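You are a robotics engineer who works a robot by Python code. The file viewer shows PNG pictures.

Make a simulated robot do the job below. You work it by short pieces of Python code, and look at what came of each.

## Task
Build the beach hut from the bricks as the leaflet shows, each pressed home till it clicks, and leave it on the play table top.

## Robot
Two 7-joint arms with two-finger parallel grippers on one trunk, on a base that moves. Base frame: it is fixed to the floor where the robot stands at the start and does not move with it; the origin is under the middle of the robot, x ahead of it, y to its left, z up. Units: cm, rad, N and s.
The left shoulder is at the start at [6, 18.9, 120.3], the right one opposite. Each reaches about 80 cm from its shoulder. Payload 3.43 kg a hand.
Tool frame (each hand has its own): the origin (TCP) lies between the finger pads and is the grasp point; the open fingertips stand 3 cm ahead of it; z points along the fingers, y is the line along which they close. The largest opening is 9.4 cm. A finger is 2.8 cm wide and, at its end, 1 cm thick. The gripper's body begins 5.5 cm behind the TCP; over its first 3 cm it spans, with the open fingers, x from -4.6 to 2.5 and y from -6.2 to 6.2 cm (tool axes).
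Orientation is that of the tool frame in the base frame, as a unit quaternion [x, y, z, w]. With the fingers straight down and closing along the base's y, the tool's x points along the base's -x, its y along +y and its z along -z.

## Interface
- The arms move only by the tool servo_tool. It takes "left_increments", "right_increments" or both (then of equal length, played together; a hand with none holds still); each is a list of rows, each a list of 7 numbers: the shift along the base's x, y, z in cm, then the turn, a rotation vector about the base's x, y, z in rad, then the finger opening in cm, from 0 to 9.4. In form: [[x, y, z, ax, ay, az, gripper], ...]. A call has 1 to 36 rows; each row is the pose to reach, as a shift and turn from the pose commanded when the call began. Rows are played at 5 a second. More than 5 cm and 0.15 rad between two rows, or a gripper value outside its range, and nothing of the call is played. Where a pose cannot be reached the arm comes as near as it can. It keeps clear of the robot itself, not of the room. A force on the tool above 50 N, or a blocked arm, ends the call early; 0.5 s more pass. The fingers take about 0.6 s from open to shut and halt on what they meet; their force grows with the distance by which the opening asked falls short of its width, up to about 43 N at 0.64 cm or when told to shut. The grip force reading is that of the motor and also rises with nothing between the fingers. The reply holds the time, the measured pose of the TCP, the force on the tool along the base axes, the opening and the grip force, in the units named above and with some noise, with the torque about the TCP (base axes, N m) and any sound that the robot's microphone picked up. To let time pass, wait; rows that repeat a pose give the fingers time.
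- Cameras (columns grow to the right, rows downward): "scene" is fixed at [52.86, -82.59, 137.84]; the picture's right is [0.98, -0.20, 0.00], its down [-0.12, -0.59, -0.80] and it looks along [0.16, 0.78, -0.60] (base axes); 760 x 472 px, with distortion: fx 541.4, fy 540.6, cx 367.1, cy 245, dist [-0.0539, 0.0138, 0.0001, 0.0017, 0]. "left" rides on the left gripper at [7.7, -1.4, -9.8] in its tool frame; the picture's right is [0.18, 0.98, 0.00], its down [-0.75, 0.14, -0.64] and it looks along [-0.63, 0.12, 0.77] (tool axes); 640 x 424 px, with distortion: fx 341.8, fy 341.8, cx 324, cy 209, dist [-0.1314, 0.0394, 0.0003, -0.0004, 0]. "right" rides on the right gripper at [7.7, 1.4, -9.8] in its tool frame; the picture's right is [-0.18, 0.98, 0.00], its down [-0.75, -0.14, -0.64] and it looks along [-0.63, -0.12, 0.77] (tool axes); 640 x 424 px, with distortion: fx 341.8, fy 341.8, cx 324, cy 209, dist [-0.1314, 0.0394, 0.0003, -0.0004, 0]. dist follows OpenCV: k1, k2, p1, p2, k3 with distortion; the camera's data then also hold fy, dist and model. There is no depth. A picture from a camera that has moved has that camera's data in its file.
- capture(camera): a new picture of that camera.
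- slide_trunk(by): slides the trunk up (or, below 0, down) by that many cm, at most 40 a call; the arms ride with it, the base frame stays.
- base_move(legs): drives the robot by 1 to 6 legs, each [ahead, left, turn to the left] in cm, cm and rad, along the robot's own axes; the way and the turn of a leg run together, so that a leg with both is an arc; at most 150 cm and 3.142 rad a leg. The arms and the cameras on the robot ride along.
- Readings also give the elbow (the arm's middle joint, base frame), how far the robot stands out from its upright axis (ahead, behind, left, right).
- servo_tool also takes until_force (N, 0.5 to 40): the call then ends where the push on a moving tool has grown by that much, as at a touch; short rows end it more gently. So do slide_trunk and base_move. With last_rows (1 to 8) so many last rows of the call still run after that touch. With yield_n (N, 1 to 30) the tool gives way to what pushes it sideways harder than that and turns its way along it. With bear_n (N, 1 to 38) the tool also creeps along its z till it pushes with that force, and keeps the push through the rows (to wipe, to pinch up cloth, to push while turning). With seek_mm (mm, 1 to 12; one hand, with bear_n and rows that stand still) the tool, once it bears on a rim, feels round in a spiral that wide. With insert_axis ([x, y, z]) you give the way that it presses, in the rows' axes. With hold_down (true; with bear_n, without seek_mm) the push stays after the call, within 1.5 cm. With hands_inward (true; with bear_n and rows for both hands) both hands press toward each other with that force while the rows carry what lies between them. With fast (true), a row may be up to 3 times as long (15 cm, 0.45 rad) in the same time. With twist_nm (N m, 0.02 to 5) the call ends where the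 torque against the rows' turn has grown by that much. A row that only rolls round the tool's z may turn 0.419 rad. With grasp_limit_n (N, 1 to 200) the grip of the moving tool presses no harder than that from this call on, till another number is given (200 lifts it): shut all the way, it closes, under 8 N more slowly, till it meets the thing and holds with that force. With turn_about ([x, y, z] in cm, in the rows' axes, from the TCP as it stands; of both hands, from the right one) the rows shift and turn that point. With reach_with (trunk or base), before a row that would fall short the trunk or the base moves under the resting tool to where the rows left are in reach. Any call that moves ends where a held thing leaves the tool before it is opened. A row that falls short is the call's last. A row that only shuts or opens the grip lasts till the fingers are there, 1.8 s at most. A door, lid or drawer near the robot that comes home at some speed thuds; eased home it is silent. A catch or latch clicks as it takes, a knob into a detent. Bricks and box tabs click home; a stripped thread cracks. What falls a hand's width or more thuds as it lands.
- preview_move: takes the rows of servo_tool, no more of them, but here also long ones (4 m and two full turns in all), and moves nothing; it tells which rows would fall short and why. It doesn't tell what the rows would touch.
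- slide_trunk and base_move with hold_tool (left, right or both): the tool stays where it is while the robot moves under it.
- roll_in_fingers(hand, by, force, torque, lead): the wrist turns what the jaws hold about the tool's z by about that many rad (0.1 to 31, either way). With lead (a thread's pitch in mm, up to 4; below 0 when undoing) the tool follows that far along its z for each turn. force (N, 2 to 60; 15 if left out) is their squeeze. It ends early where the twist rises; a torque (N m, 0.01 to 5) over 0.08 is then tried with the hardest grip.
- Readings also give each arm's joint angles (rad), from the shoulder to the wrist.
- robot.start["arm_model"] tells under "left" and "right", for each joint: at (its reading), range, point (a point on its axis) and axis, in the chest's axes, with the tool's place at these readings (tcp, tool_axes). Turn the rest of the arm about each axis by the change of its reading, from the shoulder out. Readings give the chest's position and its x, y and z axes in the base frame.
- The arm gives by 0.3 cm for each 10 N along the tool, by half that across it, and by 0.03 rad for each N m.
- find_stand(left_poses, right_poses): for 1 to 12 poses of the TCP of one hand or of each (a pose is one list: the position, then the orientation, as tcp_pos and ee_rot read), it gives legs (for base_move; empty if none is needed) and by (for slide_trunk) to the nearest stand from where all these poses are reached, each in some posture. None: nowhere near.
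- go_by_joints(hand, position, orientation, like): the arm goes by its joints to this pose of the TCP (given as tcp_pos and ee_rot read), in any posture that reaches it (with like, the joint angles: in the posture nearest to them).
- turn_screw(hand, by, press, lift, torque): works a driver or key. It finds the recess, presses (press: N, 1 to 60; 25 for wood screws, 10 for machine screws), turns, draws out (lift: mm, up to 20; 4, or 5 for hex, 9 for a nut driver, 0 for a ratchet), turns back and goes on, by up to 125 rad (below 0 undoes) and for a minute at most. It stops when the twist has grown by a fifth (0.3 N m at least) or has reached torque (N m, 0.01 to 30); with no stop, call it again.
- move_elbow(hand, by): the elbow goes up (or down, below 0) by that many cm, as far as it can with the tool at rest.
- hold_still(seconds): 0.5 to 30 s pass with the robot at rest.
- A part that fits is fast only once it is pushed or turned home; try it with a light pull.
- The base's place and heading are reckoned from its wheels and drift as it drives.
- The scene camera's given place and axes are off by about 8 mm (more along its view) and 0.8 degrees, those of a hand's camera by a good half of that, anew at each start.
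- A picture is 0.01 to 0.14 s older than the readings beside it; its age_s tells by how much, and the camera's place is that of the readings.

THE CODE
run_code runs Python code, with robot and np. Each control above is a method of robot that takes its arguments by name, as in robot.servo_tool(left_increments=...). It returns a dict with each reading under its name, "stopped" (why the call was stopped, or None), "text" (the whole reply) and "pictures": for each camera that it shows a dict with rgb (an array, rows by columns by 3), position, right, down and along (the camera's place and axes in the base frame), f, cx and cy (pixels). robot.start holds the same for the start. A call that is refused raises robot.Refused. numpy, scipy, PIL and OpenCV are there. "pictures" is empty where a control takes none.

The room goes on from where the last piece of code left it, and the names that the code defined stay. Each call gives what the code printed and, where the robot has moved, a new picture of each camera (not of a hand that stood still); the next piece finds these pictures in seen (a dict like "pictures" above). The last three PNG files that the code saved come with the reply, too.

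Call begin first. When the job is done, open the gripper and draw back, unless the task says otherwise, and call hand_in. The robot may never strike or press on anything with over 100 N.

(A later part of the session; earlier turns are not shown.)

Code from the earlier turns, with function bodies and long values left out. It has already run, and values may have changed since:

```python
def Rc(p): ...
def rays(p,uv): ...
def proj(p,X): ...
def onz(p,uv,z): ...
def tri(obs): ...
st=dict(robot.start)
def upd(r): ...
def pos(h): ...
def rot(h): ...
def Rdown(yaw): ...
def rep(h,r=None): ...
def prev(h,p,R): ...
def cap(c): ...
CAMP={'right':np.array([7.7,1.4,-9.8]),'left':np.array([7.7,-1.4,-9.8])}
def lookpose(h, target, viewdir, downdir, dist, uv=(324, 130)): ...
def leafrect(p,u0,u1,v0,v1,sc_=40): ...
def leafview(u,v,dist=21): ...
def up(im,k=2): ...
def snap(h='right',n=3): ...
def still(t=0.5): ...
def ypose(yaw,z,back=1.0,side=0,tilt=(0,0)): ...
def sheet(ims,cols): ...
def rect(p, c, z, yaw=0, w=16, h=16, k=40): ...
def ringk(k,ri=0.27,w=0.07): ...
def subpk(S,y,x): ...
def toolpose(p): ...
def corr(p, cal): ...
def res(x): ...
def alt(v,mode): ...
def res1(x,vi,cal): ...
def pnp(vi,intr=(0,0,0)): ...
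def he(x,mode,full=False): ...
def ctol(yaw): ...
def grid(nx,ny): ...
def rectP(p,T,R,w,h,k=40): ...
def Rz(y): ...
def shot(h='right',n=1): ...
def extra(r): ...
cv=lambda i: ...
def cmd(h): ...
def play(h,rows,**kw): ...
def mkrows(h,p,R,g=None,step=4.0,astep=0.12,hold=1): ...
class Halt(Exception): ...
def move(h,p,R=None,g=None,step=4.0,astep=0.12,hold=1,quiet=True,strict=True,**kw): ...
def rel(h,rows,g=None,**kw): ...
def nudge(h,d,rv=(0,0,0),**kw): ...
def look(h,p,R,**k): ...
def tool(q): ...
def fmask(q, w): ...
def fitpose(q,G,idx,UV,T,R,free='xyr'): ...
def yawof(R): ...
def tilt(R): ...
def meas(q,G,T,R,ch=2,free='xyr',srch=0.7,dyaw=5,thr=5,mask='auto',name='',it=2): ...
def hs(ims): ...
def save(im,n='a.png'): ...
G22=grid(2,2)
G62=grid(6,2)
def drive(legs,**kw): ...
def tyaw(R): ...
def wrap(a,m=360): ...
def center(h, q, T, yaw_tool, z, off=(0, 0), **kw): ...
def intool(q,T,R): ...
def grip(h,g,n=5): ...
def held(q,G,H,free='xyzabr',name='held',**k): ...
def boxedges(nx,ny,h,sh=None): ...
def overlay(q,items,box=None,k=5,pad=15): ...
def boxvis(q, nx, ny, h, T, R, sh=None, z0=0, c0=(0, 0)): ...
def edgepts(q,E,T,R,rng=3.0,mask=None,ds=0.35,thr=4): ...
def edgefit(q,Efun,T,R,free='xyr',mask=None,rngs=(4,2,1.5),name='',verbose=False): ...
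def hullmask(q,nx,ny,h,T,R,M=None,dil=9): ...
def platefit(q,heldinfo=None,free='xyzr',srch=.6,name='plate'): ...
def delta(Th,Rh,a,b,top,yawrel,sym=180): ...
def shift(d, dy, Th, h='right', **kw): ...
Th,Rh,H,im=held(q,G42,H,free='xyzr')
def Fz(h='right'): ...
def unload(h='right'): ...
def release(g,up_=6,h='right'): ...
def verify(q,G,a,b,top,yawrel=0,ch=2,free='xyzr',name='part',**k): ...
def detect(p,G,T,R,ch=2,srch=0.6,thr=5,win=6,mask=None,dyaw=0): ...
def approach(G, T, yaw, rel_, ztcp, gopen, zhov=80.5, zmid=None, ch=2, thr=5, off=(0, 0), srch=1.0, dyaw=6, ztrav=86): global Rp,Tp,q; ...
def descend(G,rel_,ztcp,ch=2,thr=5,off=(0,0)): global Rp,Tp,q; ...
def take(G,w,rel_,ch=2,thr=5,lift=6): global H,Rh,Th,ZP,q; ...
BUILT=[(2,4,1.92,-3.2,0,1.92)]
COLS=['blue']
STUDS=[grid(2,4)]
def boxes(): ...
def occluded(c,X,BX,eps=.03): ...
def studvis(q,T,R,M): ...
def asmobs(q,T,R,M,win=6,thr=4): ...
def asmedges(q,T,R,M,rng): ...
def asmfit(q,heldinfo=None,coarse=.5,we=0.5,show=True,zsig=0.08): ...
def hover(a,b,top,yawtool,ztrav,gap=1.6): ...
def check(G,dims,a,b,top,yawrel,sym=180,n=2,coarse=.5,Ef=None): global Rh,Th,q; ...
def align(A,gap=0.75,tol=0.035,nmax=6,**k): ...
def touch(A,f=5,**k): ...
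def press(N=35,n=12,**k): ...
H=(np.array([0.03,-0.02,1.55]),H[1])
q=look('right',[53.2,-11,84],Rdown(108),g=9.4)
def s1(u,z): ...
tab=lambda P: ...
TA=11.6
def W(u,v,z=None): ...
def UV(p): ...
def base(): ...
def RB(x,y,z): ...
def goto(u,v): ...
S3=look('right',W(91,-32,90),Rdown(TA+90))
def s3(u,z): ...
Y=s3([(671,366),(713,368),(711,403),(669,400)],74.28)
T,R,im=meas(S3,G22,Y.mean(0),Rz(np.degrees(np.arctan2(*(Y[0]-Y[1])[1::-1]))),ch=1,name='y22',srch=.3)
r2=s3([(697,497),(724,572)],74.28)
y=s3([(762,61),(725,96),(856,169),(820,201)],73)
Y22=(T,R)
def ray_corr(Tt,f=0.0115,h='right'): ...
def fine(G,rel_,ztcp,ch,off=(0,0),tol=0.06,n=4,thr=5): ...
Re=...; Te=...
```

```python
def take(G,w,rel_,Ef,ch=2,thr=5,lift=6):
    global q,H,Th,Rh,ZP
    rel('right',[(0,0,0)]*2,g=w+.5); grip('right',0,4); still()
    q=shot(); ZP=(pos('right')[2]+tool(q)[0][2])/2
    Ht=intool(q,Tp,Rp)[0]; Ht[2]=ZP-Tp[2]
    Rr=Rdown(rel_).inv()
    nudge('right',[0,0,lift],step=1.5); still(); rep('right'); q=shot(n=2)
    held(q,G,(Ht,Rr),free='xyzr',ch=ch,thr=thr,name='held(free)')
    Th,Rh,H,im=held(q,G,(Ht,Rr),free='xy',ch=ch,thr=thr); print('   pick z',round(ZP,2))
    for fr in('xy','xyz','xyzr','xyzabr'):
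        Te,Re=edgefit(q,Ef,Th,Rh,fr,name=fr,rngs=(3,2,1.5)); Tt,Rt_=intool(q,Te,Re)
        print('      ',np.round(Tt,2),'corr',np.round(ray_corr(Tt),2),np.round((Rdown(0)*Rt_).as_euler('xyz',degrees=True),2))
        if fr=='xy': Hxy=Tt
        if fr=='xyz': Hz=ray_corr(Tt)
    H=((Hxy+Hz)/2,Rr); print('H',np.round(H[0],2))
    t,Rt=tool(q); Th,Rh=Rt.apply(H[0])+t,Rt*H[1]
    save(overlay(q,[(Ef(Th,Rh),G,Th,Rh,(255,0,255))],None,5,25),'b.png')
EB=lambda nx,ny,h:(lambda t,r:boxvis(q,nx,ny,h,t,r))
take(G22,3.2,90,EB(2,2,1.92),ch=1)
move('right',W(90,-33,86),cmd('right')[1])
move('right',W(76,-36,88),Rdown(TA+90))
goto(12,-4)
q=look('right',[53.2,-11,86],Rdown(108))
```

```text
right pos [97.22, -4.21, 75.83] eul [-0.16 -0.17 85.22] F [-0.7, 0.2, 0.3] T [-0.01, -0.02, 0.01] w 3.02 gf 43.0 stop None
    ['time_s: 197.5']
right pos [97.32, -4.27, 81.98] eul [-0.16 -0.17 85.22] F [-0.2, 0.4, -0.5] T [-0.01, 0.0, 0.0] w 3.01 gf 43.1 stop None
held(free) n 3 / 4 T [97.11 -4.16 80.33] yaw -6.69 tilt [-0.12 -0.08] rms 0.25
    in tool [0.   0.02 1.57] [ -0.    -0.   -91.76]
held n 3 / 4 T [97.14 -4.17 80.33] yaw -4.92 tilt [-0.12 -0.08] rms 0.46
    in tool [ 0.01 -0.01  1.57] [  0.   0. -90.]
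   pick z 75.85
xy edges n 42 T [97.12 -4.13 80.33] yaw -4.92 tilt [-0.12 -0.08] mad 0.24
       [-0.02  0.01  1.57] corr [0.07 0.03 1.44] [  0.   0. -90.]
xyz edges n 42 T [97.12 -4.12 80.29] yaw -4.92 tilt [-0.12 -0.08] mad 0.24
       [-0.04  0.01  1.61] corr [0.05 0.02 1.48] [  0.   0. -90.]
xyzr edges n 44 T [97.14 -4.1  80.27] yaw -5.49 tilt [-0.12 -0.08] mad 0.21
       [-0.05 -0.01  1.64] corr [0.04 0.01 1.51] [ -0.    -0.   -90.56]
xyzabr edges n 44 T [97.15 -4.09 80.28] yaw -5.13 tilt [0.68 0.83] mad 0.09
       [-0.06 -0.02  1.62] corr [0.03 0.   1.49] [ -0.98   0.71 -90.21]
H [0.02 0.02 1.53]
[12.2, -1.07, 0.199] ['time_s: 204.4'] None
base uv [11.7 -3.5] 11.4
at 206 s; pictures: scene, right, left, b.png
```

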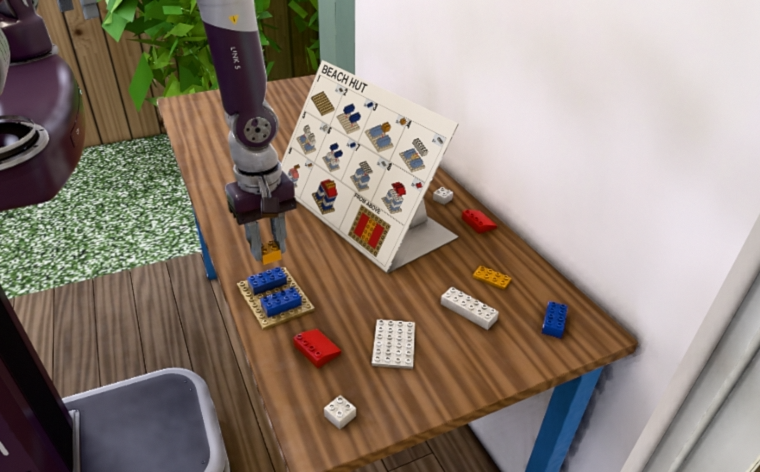

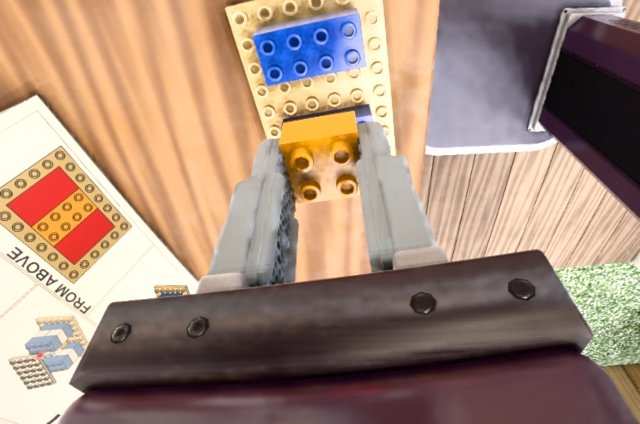

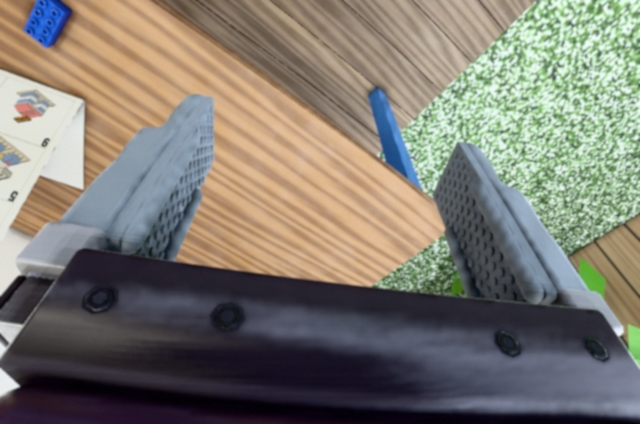

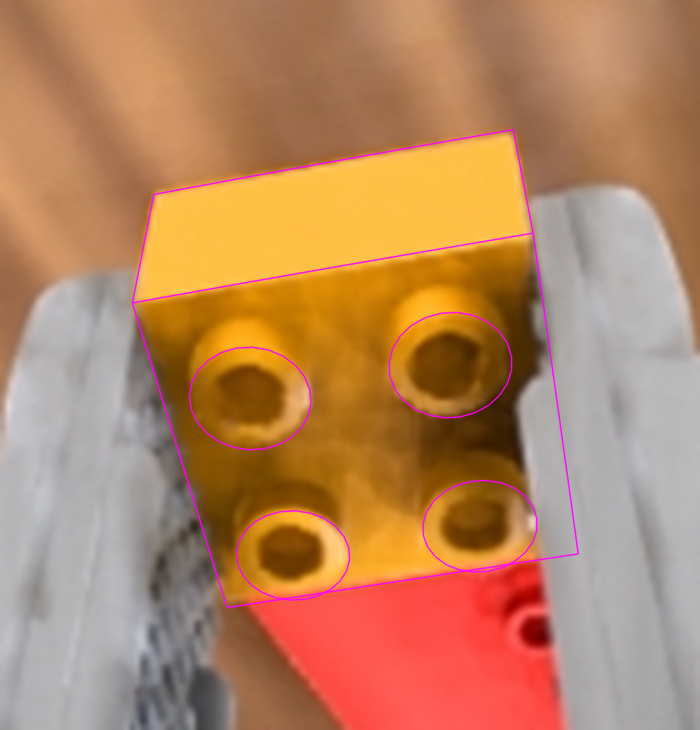

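```python
def relocate(dims):
    global Th,Rh
    t,Rt=tool(q); Th,Rh=Rt.apply(H[0])+t,Rt*H[1]
    asmfit(q,(*dims,Th,Rh),coarse=1.3); save(asmfit(q,(*dims,Th,Rh),coarse=.4),'c.png')
relocate((2,2,1.92))
hover(0,1.6,1.92,180,84,gap=3.2)
A=(G22,(2,2,1.92),0,1.6,1.92,0,90)
d,dy=align(A,gap=2.6,tol=0.03)
```

```text
asm studs 22 edges 70 T [ 53.03 -10.25  72.96] yaw -72.04 mad 0.13 0.18
asm studs 22 edges 70 T [ 53.03 -10.25  72.96] yaw -72.04 mad 0.13 0.18
held edges n 40 T [54.24 -9.91 77.94] yaw 17.94 tilt [-0.13 -0.  ] mad 0.32
    edge fit minus assumed (tool) [-0.02 -0.01  0.  ]
asm studs 19 edges 52 T [ 52.92 -10.33  73.  ] yaw -72.07 mad 0.31 0.29
  delta world [ 0.212  0.093 -3.02 ] plate ab [-0.023  0.23 ] dyaw -0.01
held edges n 40 T [54.43 -9.68 77.64] yaw 17.9 tilt [-0.11 -0.09] mad 0.36
    edge fit minus assumed (tool) [-0.02 -0.02  0.  ]
asm studs 18 edges 53 T [ 53.01 -10.19  73.05] yaw -72.12 mad 0.33 0.25
  delta world [ 0.118  0.014 -2.676] plate ab [0.023 0.117] dyaw -0.01
held edges n 40 T [54.7  -9.79 77.64] yaw 17.94 tilt [-0.22 -0.14] mad 0.33
    edge fit minus assumed (tool) [-0.02 -0.02  0.  ]
asm studs 17 edges 62 T [ 53.11 -10.32  73.08] yaw -72.03 mad 0.32 0.33
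  delta world [-0.052 -0.006 -2.636] plate ab [-0.01  -0.051] dyaw 0.02
held edges n 42 T [54.48 -9.58 77.54] yaw 17.94 tilt [-0.19 -0.06] mad 0.4
    edge fit minus assumed (tool) [-0.02 -0.02  0.  ]
asm studs 18 edges 57 T [ 53.02 -10.21  72.96] yaw -72.05 mad 0.26 0.34
  delta world [ 0.076 -0.115 -2.657] plate ab [0.133 0.037] dyaw 0.01
held edges n 40 T [54.67 -9.76 77.49] yaw 17.99 tilt [-0.24 -0.1 ] mad 0.36
    edge fit minus assumed (tool) [-0.02 -0.02  0.  ]
asm studs 17 edges 62 T [ 53.1  -10.24  72.89] yaw -72.02 mad 0.29 0.38
  delta world [-0.04   0.044 -2.687] plate ab [-0.054 -0.024] dyaw -0.01
held edges n 42 T [54.68 -9.76 77.49] yaw 17.99 tilt [-0.24 -0.11] mad 0.37
    edge fit minus assumed (tool) [-0.02 -0.03  0.  ]
asm studs 17 edges 62 T [ 53.1  -10.24  72.89] yaw -72.01 mad 0.31 0.38
  delta world [-0.042  0.042 -2.682] plate ab [-0.053 -0.027] dyaw 0.01
held edges n 41 T [54.48 -9.78 77.72] yaw 17.95 tilt [-0.16 -0.13] mad 0.39
    edge fit minus assumed (tool) [-0.02 -0.03  0.  ]
asm studs 17 edges 58 T [ 52.92 -10.34  73.08] yaw -72.02 mad 0.33 0.31
  delta world [-0.018 -0.036 -2.719] plate ab [ 0.029 -0.028] dyaw 0.03
at 215 s; pictures: scene, right, c.png, a.png
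```

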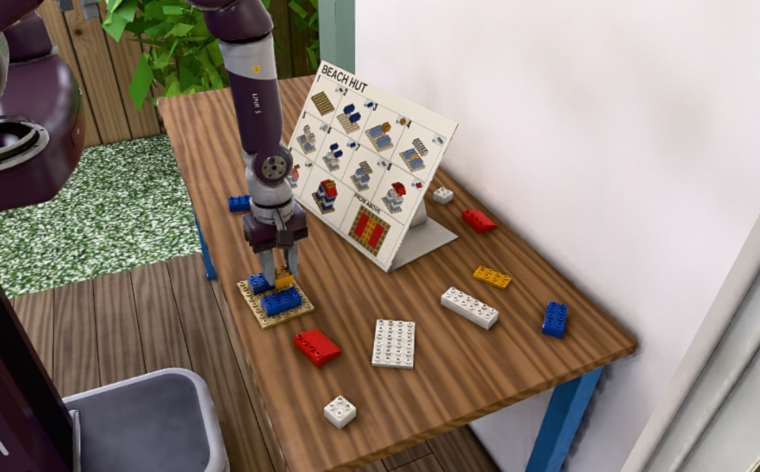

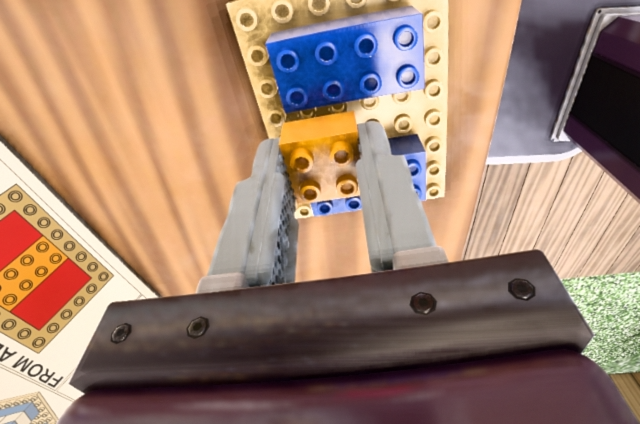

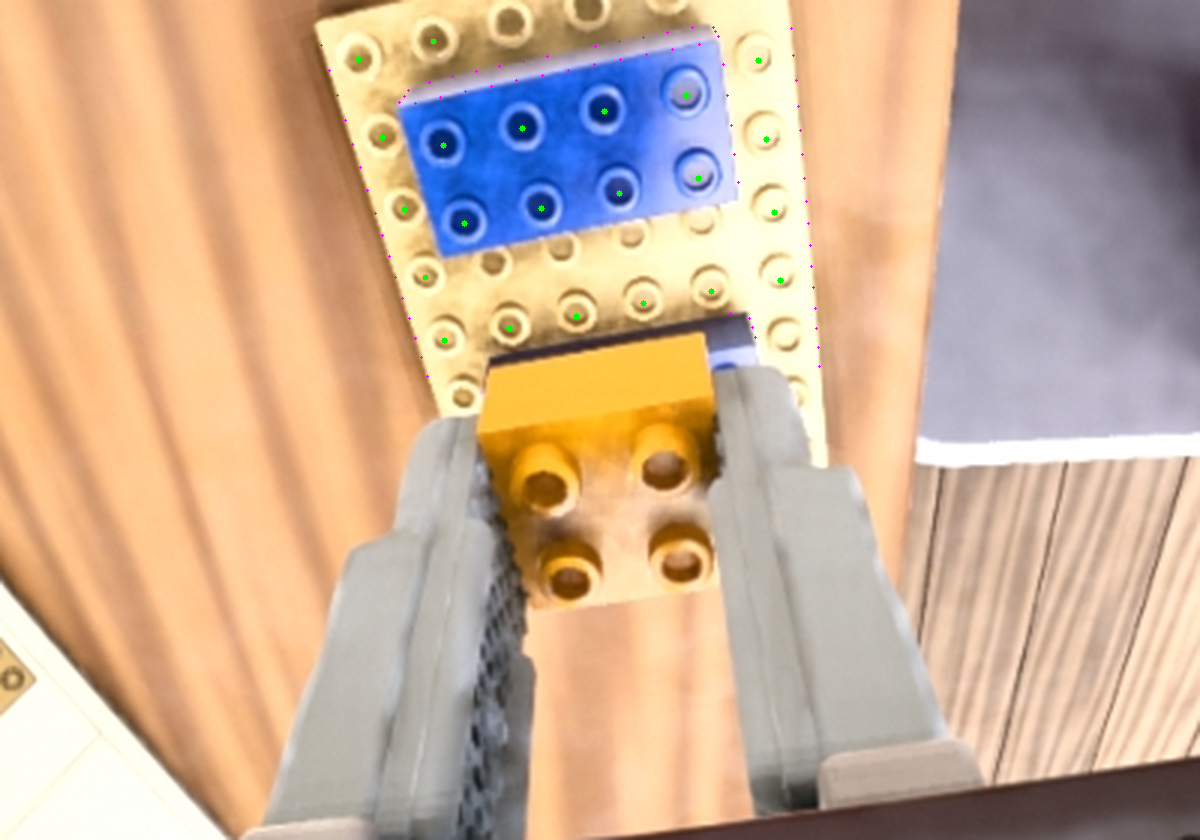

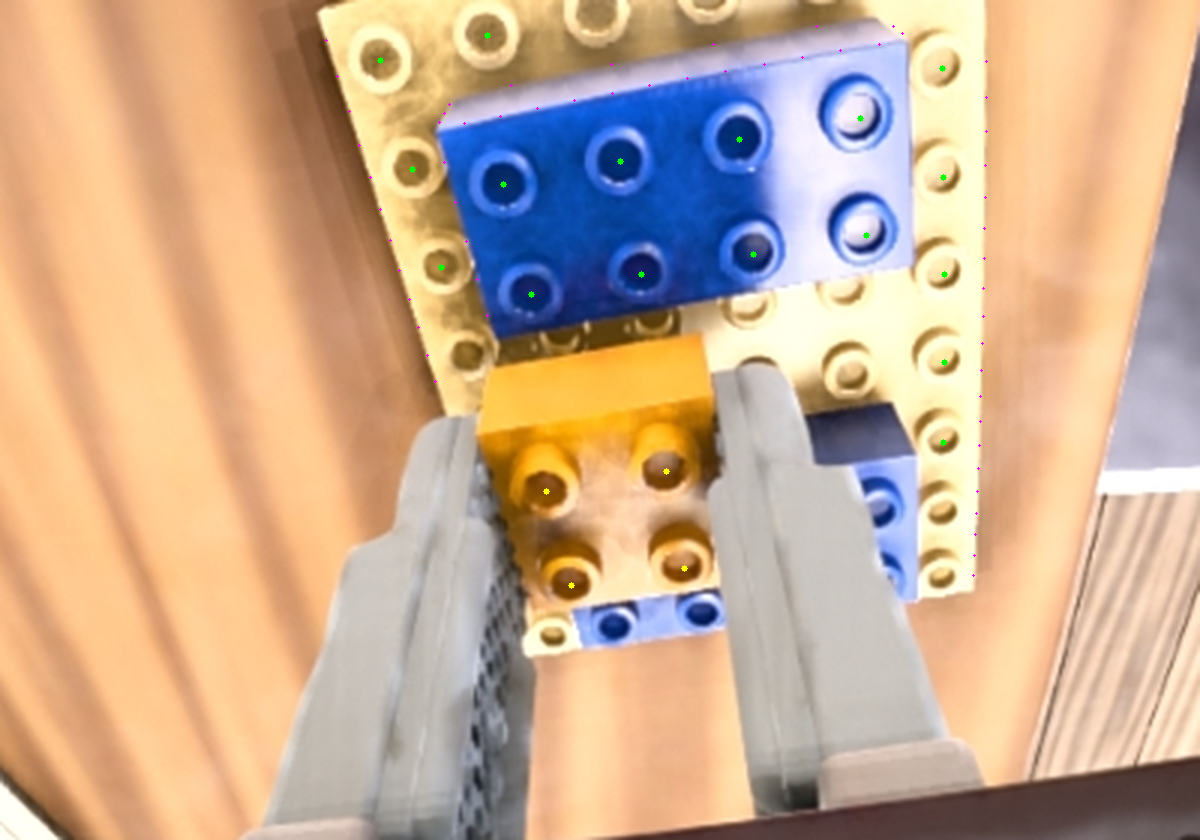

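```python
def lower(A,dist,f=4,st_=0.07,**k):
    n=int(np.ceil(dist/st_)); z0=pos('right')[2]
    r=rel('right',[(0,0,-dist*i/n) for i in range(1,n+1)],until_force=f); rep('right',{'stopped':bool(r['stopped'])}); print('  went',round(z0-pos('right')[2],2),r.get('heard'))
    print('  F',Fz(),st['right_torque']); return check(*A,**k)
d,dy=lower(A,1.8)
```

```text
right pos [54.65, -9.66, 77.52] eul [ -0.19  -0.13 107.98] F [0.0, 0.2, 0.0] T [-0.01, 0.0, 0.0] w 3.01 gf 43.3 stop False
  went 1.72 None
  F [ 0.06 -0.07  0.03] [0.01, 0.0, -0.02]
held edges n 34 T [54.47 -9.71 75.83] yaw 17.99 tilt [-0.2   0.03] mad 0.22
    edge fit minus assumed (tool) [ 0.02 -0.01  0.  ]
asm studs 19 edges 65 T [ 52.84 -10.18  72.93] yaw -72.08 mad 0.29 0.31
  delta world [-0.102  0.009 -0.977] plate ab [-0.04  -0.095] dyaw -0.07
at 221 s; pictures: scene, right, a.png
```

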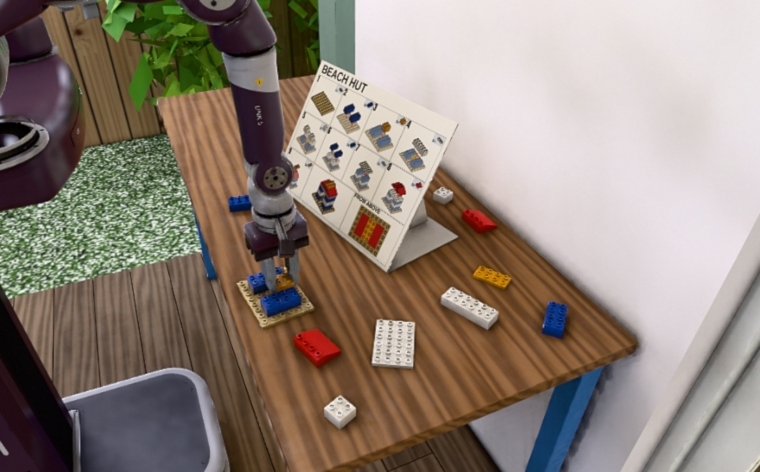

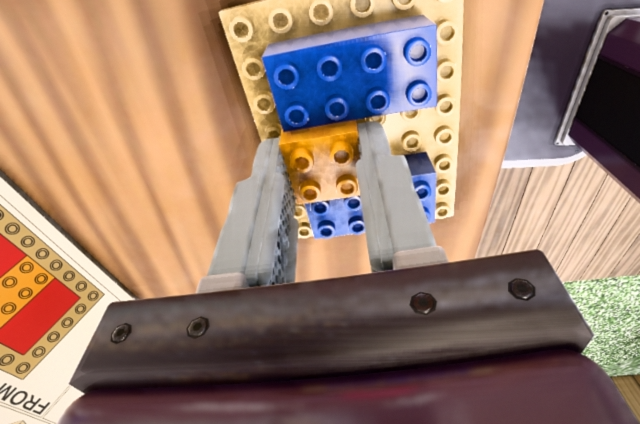

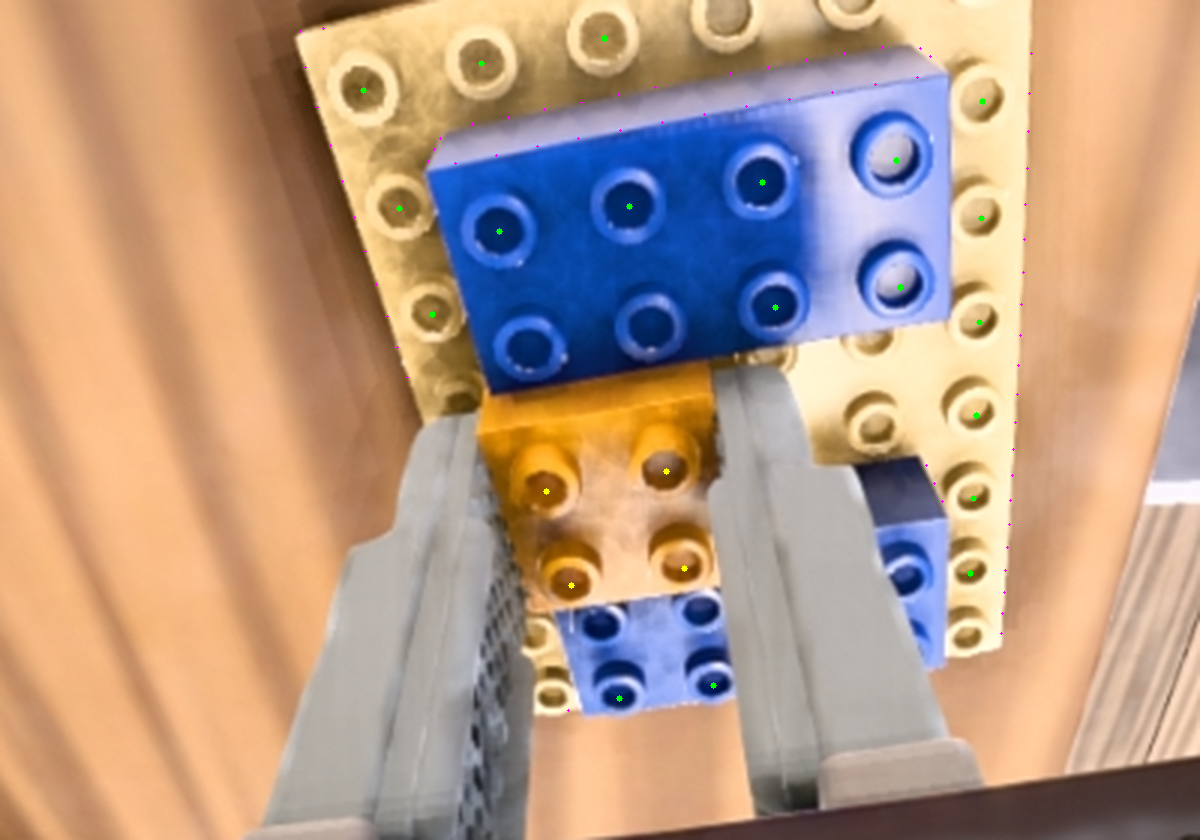

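```python
shift([d[0]*.8,d[1]*.8-0.0,-0.2],0,Th); still(); d,dy=check(*A)
if np.linalg.norm(d[:2])>0.07: shift([d[0]*.8,d[1]*.8,0],0,Th); still(); d,dy=check(*A)
d,dy=lower(A,1.2,f=5)
```

```text
held edges n 34 T [54.6  -9.78 75.67] yaw 18.01 tilt [-0.18 -0.03] mad 0.21
    edge fit minus assumed (tool) [ 0.01 -0.01  0.  ]
asm studs 19 edges 60 T [ 53.01 -10.24  72.94] yaw -72.04 mad 0.3 0.25
  delta world [-0.056  0.03  -0.809] plate ab [-0.045 -0.044] dyaw -0.04
right pos [54.58, -9.64, 76.88] eul [ -0.19  -0.13 107.98] F [-0.1, 1.0, -0.7] T [0.01, 0.0, 0.03] w 3.01 gf 43.2 stop True
  went 0.51 None
  F [ 0.06 -0.32 -0.66] [-0.03, 0.03, -0.01]
held edges n 29 T [54.32 -9.53 75.24] yaw 17.99 tilt [-0.14 -0.14] mad 0.22
    edge fit minus assumed (tool) [ 0.01 -0.    0.  ]
asm studs 18 edges 65 T [52.81 -9.99 72.96] yaw -72.38 mad 0.27 0.29
  delta world [ 0.014  0.027 -0.364] plate ab [-0.022  0.022] dyaw -0.37
at 224 s; pictures: scene, right, a.png
```

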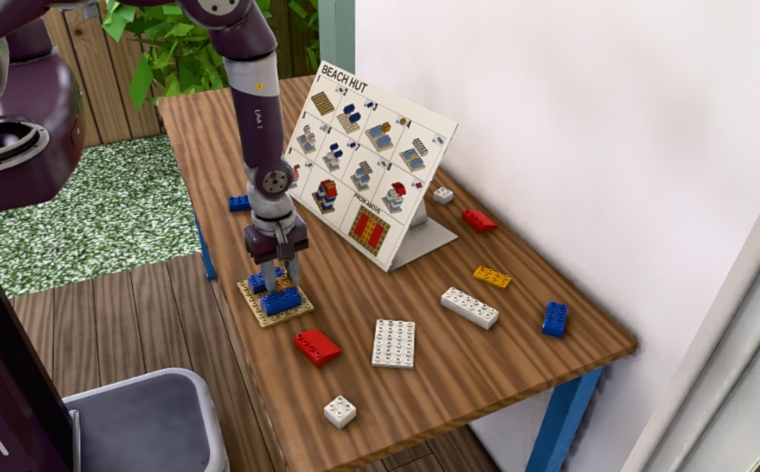

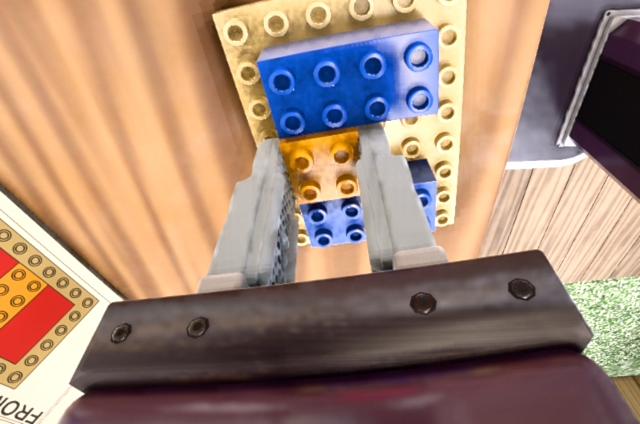

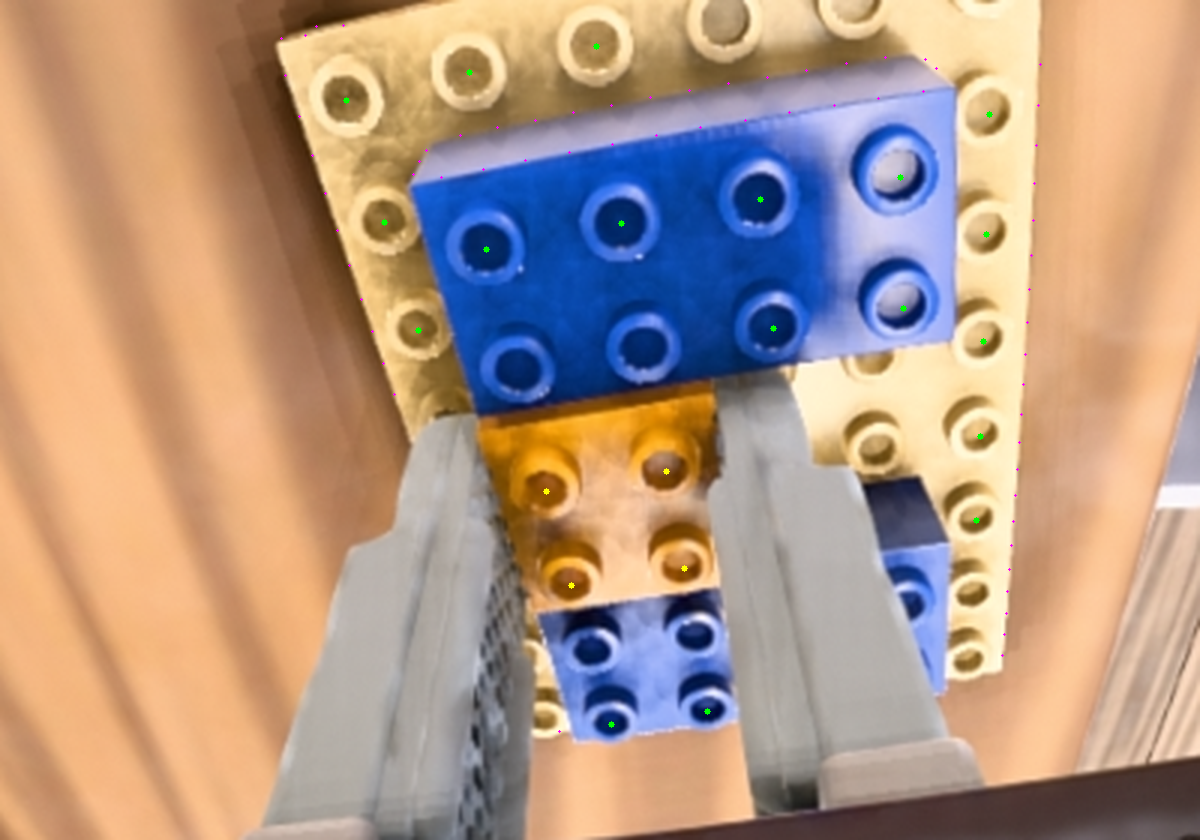

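```python
ok=press(30); still(); d,dy=check(*A)
if ok:
    release(4.2)
    BUILT.append((2,2,1.92,0,1.6,1.92));COLS.append('yellow');STUDS.append(grid(2,2))
    q=look('right',[53.2,-11,84],Rdown(108),g=9.4); save(asmfit(q))
```

```text
right pos [54.62, -9.63, 76.62] eul [ -0.19  -0.13 107.98] F [-1.4, -4.5, 27.6] T [0.05, 0.19, 0.03] w 3.01 gf 42.2 stop None
  PRESS ['time_s: 227.0', 'heard: click'] went 0.27
held edges n 31 T [54.5  -9.69 74.93] yaw 18.03 tilt [-0.12 -0.21] mad 0.53
    edge fit minus assumed (tool) [ 0.01 -0.01 -0.  ]
asm studs 18 edges 66 T [ 52.97 -10.14  72.95] yaw -72.29 mad 0.32 0.22
  delta world [ 0.009  0.037 -0.061] plate ab [-0.032  0.019] dyaw -0.31
  unloaded F [-0.41 -0.8   2.9 ] z 76.63
  released 4.21 ['time_s: 231.2']
right pos [54.63, -9.77, 82.49] eul [ -0.19  -0.13 107.98] F [0.4, 0.6, -0.2] T [0.0, -0.02, -0.01] w 4.21 gf 0.1 stop None
    ['time_s: 233.1']
asm studs 39 edges 127 T [ 52.99 -10.12  73.07] yaw -72.38 mad 0.15 0.15
at 234 s; pictures: scene, right, a.png
```

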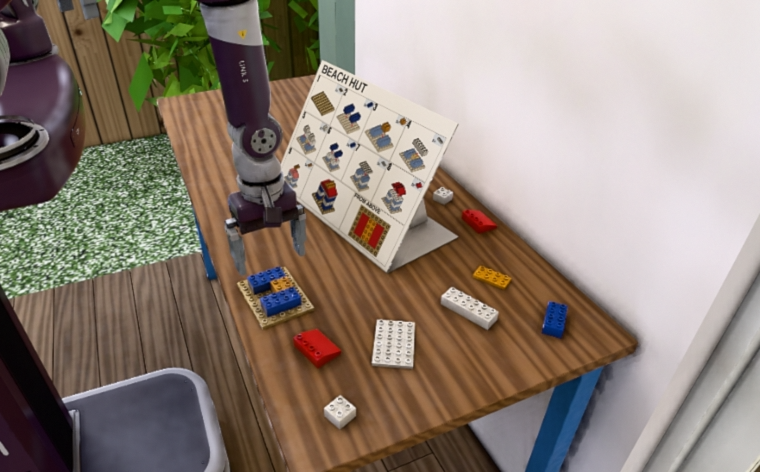

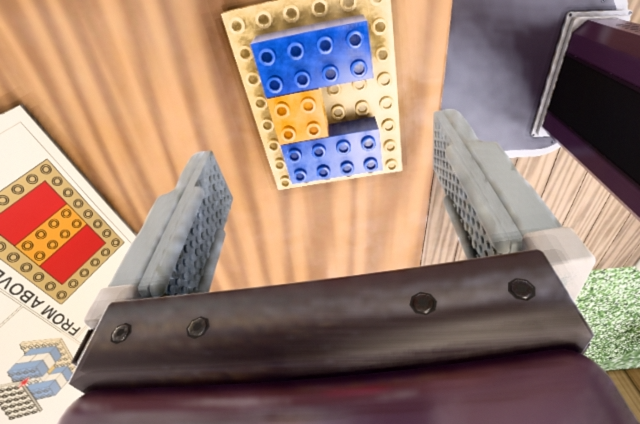

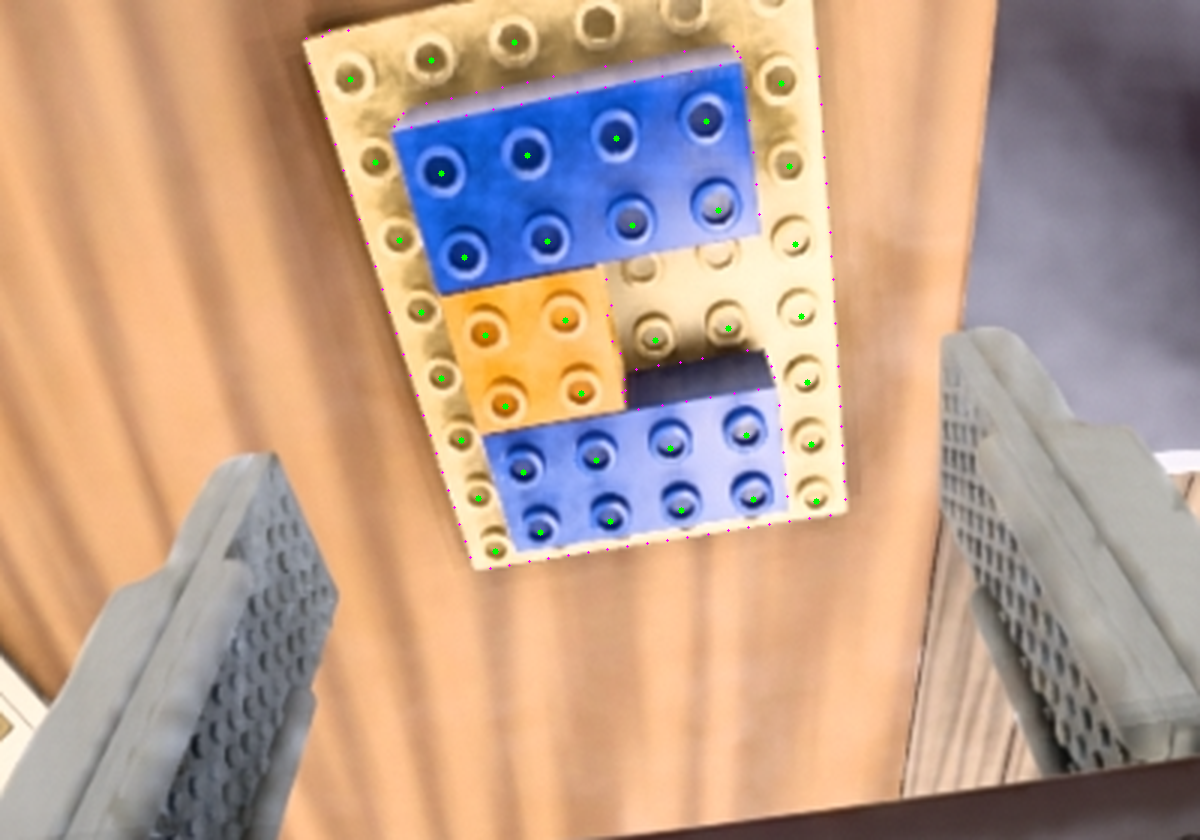

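```python
e=s1([(517,247),(624,183)],74.28); yw=np.degrees(np.arctan2(*(e[1]-e[0])[1::-1])); print(yw)
move('right',RB(36,-27,88),Rdown(108))
goto(32,-10)
q=look('right',[85.7,-20.3,84],Rdown(yw),g=6)
Tp,Rp,im=meas(q,G62,[85.7,-20.3,74.28],Rz(yw),name='hover',srch=1.2,dyaw=6,thr=3); save(im)
```

```text
127.10592049632409
[33.85, -3.73, 0.2] ['time_s: 237.7'] None
base uv [ 32.4 -10.5] 11.5
hover n 12 / 12 T [ 86.04 -20.57  74.28] yaw 126.57 tilt [0. 0.] rms 0.17
at 240 s; pictures: scene, right, left, a.png
```

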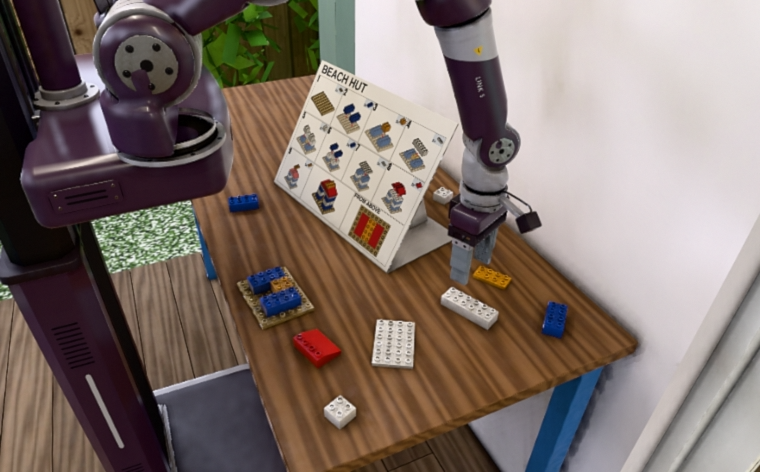

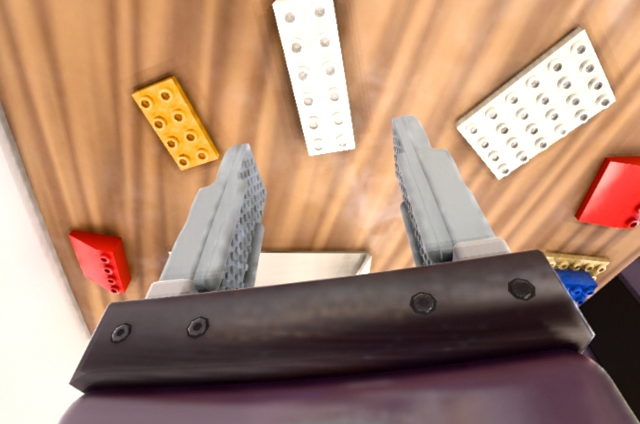

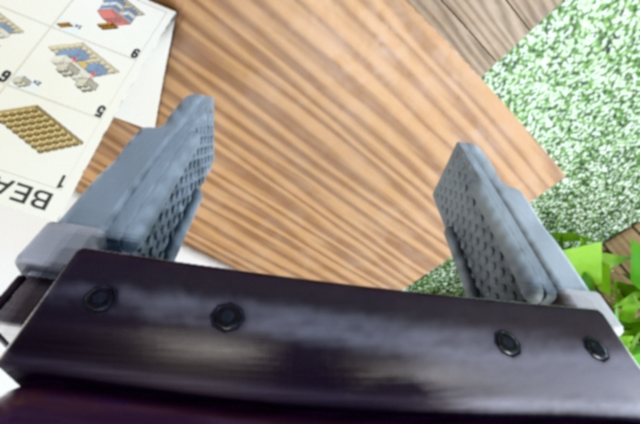

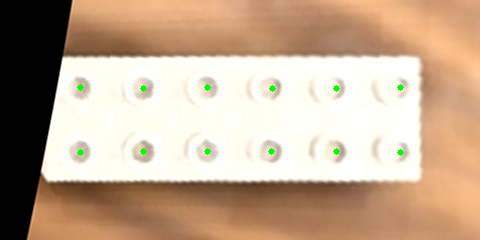

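```python
approach(G62,Tp,yawof(Rp),0,75.8,5.0,zhov=80,ztrav=None,srch=.5,dyaw=2,thr=3)
fine(G62,0,75.75,2,thr=3,tol=.1)
take(G62,3.2,0,EB(6,2,1.92),thr=3)
```

```text
hover n 12 / 12 T [ 85.97 -20.62  74.28] yaw 126.57 tilt [0. 0.] rms 0.22
mid n 12 / 12 T [ 86.07 -20.66  74.28] yaw 126.65 tilt [0. 0.] rms 0.22
   in tool [0.   0.05 3.69]
low n 9 / 12 T [ 86.05 -20.65  74.28] yaw 126.76 tilt [0. 0.] rms 0.37
   in tool [-0.13 -0.13  1.66] dyaw -0.19
right pos [86.04, -20.72, 75.82] eul [ -0.31  -0.41 126.51] F [-0.3, -0.1, -0.3] T [0.0, 0.0, 0.01] w 4.94 gf 0.1 stop None
low n 12 / 12 T [ 86.07 -20.71  74.28] yaw 126.67 tilt [0. 0.] rms 0.27
   in tool [ 0.1  -0.02  1.32] dyaw 0.38
right pos [86.13, -20.66, 75.56] eul [ 4.1000e-01 -5.0000e-02  1.2702e+02] F [0.8, -0.3, 0.2] T [0.02, 0.01, -0.01] w 4.94 gf 0.1 stop None
low n 12 / 12 T [ 85.99 -20.74  74.28] yaw 126.61 tilt [0. 0.] rms 0.23
   in tool [ 0.01 -0.03  1.45] dyaw -0.09
right pos [86.06, -20.66, 75.97] eul [1.0000e-01 3.1000e-01 1.2651e+02] F [0.1, 0.4, -0.3] T [0.02, 0.01, -0.02] w 4.94 gf 0.0 stop None
right pos [86.14, -20.73, 75.91] eul [-1.5000e-01  5.0000e-02  1.2651e+02] F [0.0, 0.1, 0.0] T [0.0, -0.02, -0.02] w 3.0 gf 42.8 stop None
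    ['time_s: 248.7']
right pos [86.11, -20.66, 81.76] eul [-1.5000e-01  5.0000e-02  1.2651e+02] F [-0.5, 0.0, -0.6] T [-0.01, -0.03, -0.01] w 3.0 gf 42.4 stop None
held(free) n 12 / 12 T [ 86.05 -20.64  80.44] yaw 126.41 tilt [-0.12  0.01] rms 0.35
    in tool [0.   0.01 1.45] [ 0.    0.   -0.13]
held n 7 / 12 T [ 86.03 -20.59  80.3 ] yaw 126.54 tilt [-0.12  0.01] rms 0.51
    in tool [-0.05 -0.    1.6 ] [0. 0. 0.]
   pick z 75.88
xy edges n 60 T [ 86.01 -20.56  80.3 ] yaw 126.54 tilt [-0.12  0.01] mad 0.27
       [-0.08 -0.01  1.6 ] corr [0.   0.01 1.46] [0. 0. 0.]
xyz edges n 59 T [ 86.02 -20.58  80.39] yaw 126.54 tilt [-0.12  0.01] mad 0.23
       [-0.06 -0.    1.5 ] corr [0.02 0.01 1.37] [0. 0. 0.]
xyzr edges n 59 T [ 86.02 -20.57  80.37] yaw 126.38 tilt [-0.12  0.01] mad 0.17
       [-0.07 -0.01  1.52] corr [0.02 0.01 1.39] [ 0.    0.   -0.16]
xyzabr edges n 59 T [ 86.03 -20.58  80.37] yaw 126.46 tilt [ 0.58 -0.13] mad 0.09
       [-0.06 -0.02  1.53] corr [0.03 0.   1.4 ] [ 0.48 -0.53 -0.08]
H [-0.03  0.    1.48]
at 251 s; pictures: scene, right, a.png, b.png
```

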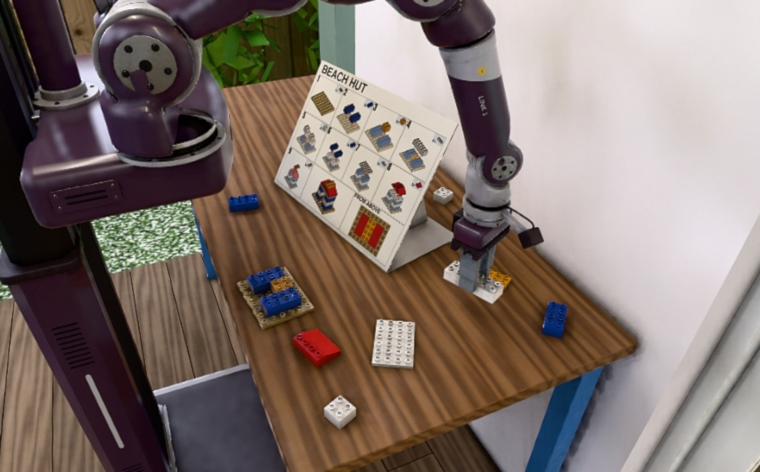

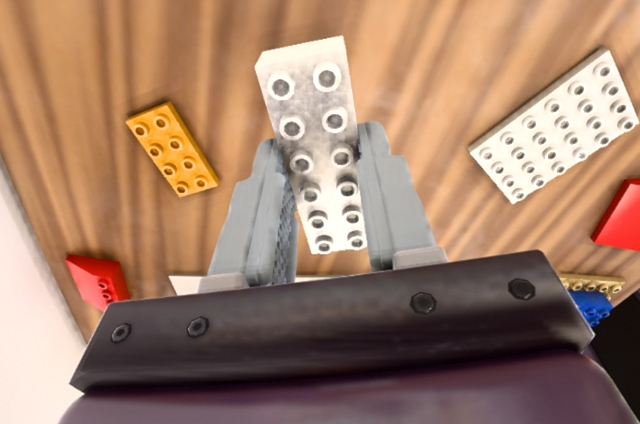

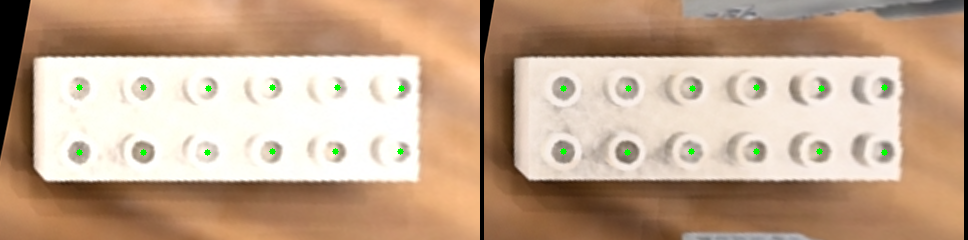

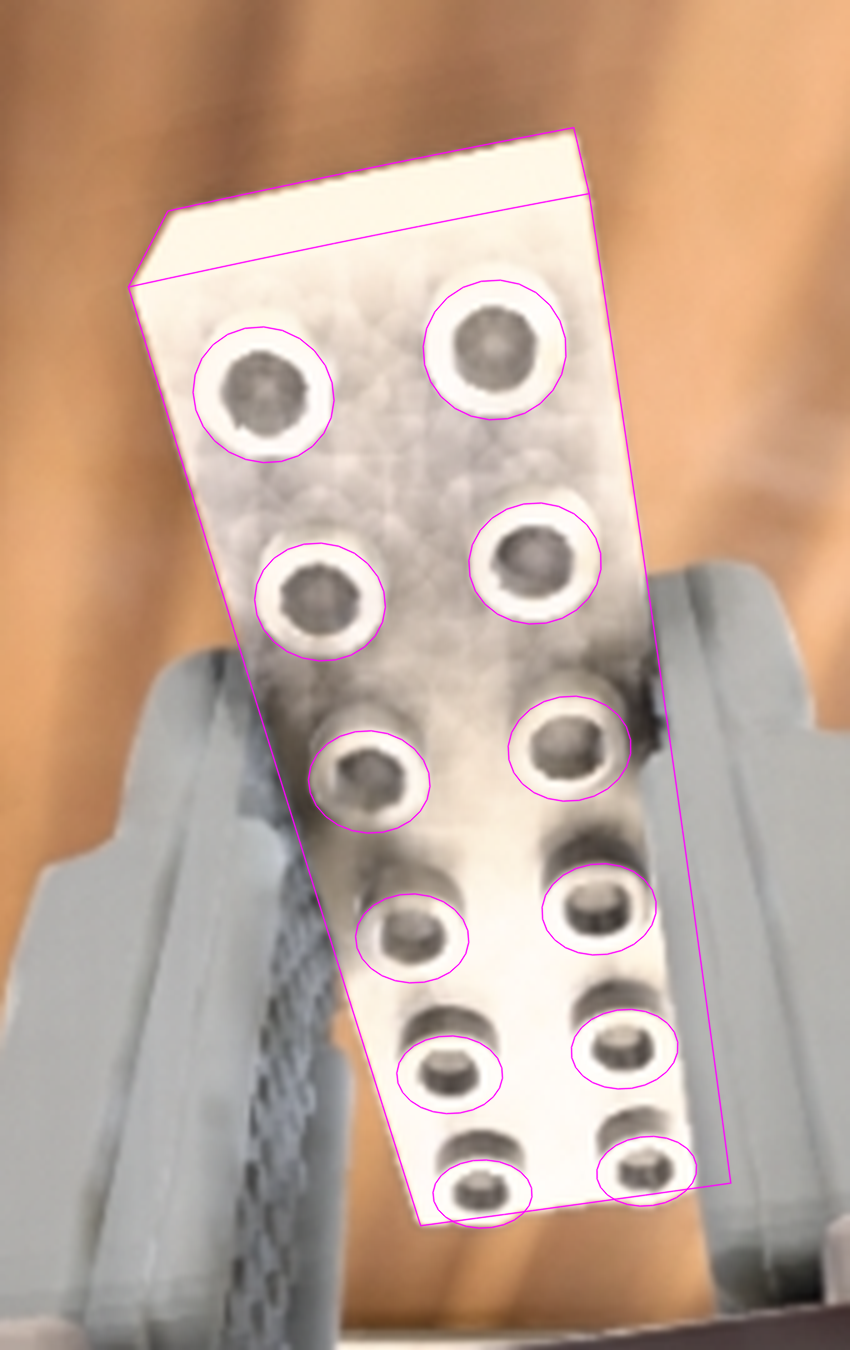

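```python
H=(np.array([-0.01,0.0,1.44]),H[1])
move('right',RB(40,-27,88),Rdown(108))
goto(12,-4)
q=look('right',[53.2,-11,86],Rdown(108))
relocate((6,2,1.92))
hover(0,1.6,3.84,180,85,gap=1.6)
A=(G62,(6,2,1.92),0,1.6,3.84,0,180)
d,dy=align(A,gap=0.75,tol=0.045)
```

```text
[12.74, -1.29, 0.195] ['time_s: 254.1'] None
base uv [12.2 -3.8] 11.2
asm studs 8 edges 59 T [ 53.1  -10.1   73.01] yaw -72.51 mad 0.21 0.14
asm studs 8 edges 59 T [ 53.1  -10.1   73.01] yaw -72.51 mad 0.21 0.14
held edges n 61 T [54.17 -9.54 78.54] yaw 107.45 tilt [-0.12  0.14] mad 0.27
    edge fit minus assumed (tool) [-0.04  0.   -0.  ]
asm studs 12 edges 51 T [ 53.01 -10.06  73.07] yaw -72.32 mad 0.39 0.13
  delta world [ 0.36   0.004 -1.629] plate ab [0.106 0.344] dyaw 0.23
held edges n 64 T [54.39 -9.63 77.58] yaw 107.55 tilt [-0.05  0.28] mad 0.3
    edge fit minus assumed (tool) [-0.04  0.   -0.  ]
asm studs 11 edges 41 T [ 52.87 -10.17  72.98] yaw -72.2 mad 0.36 0.18
  delta world [-0.009 -0.022 -0.757] plate ab [ 0.018 -0.015] dyaw 0.25
at 259 s; pictures: scene, right, left, c.png, a.png
```

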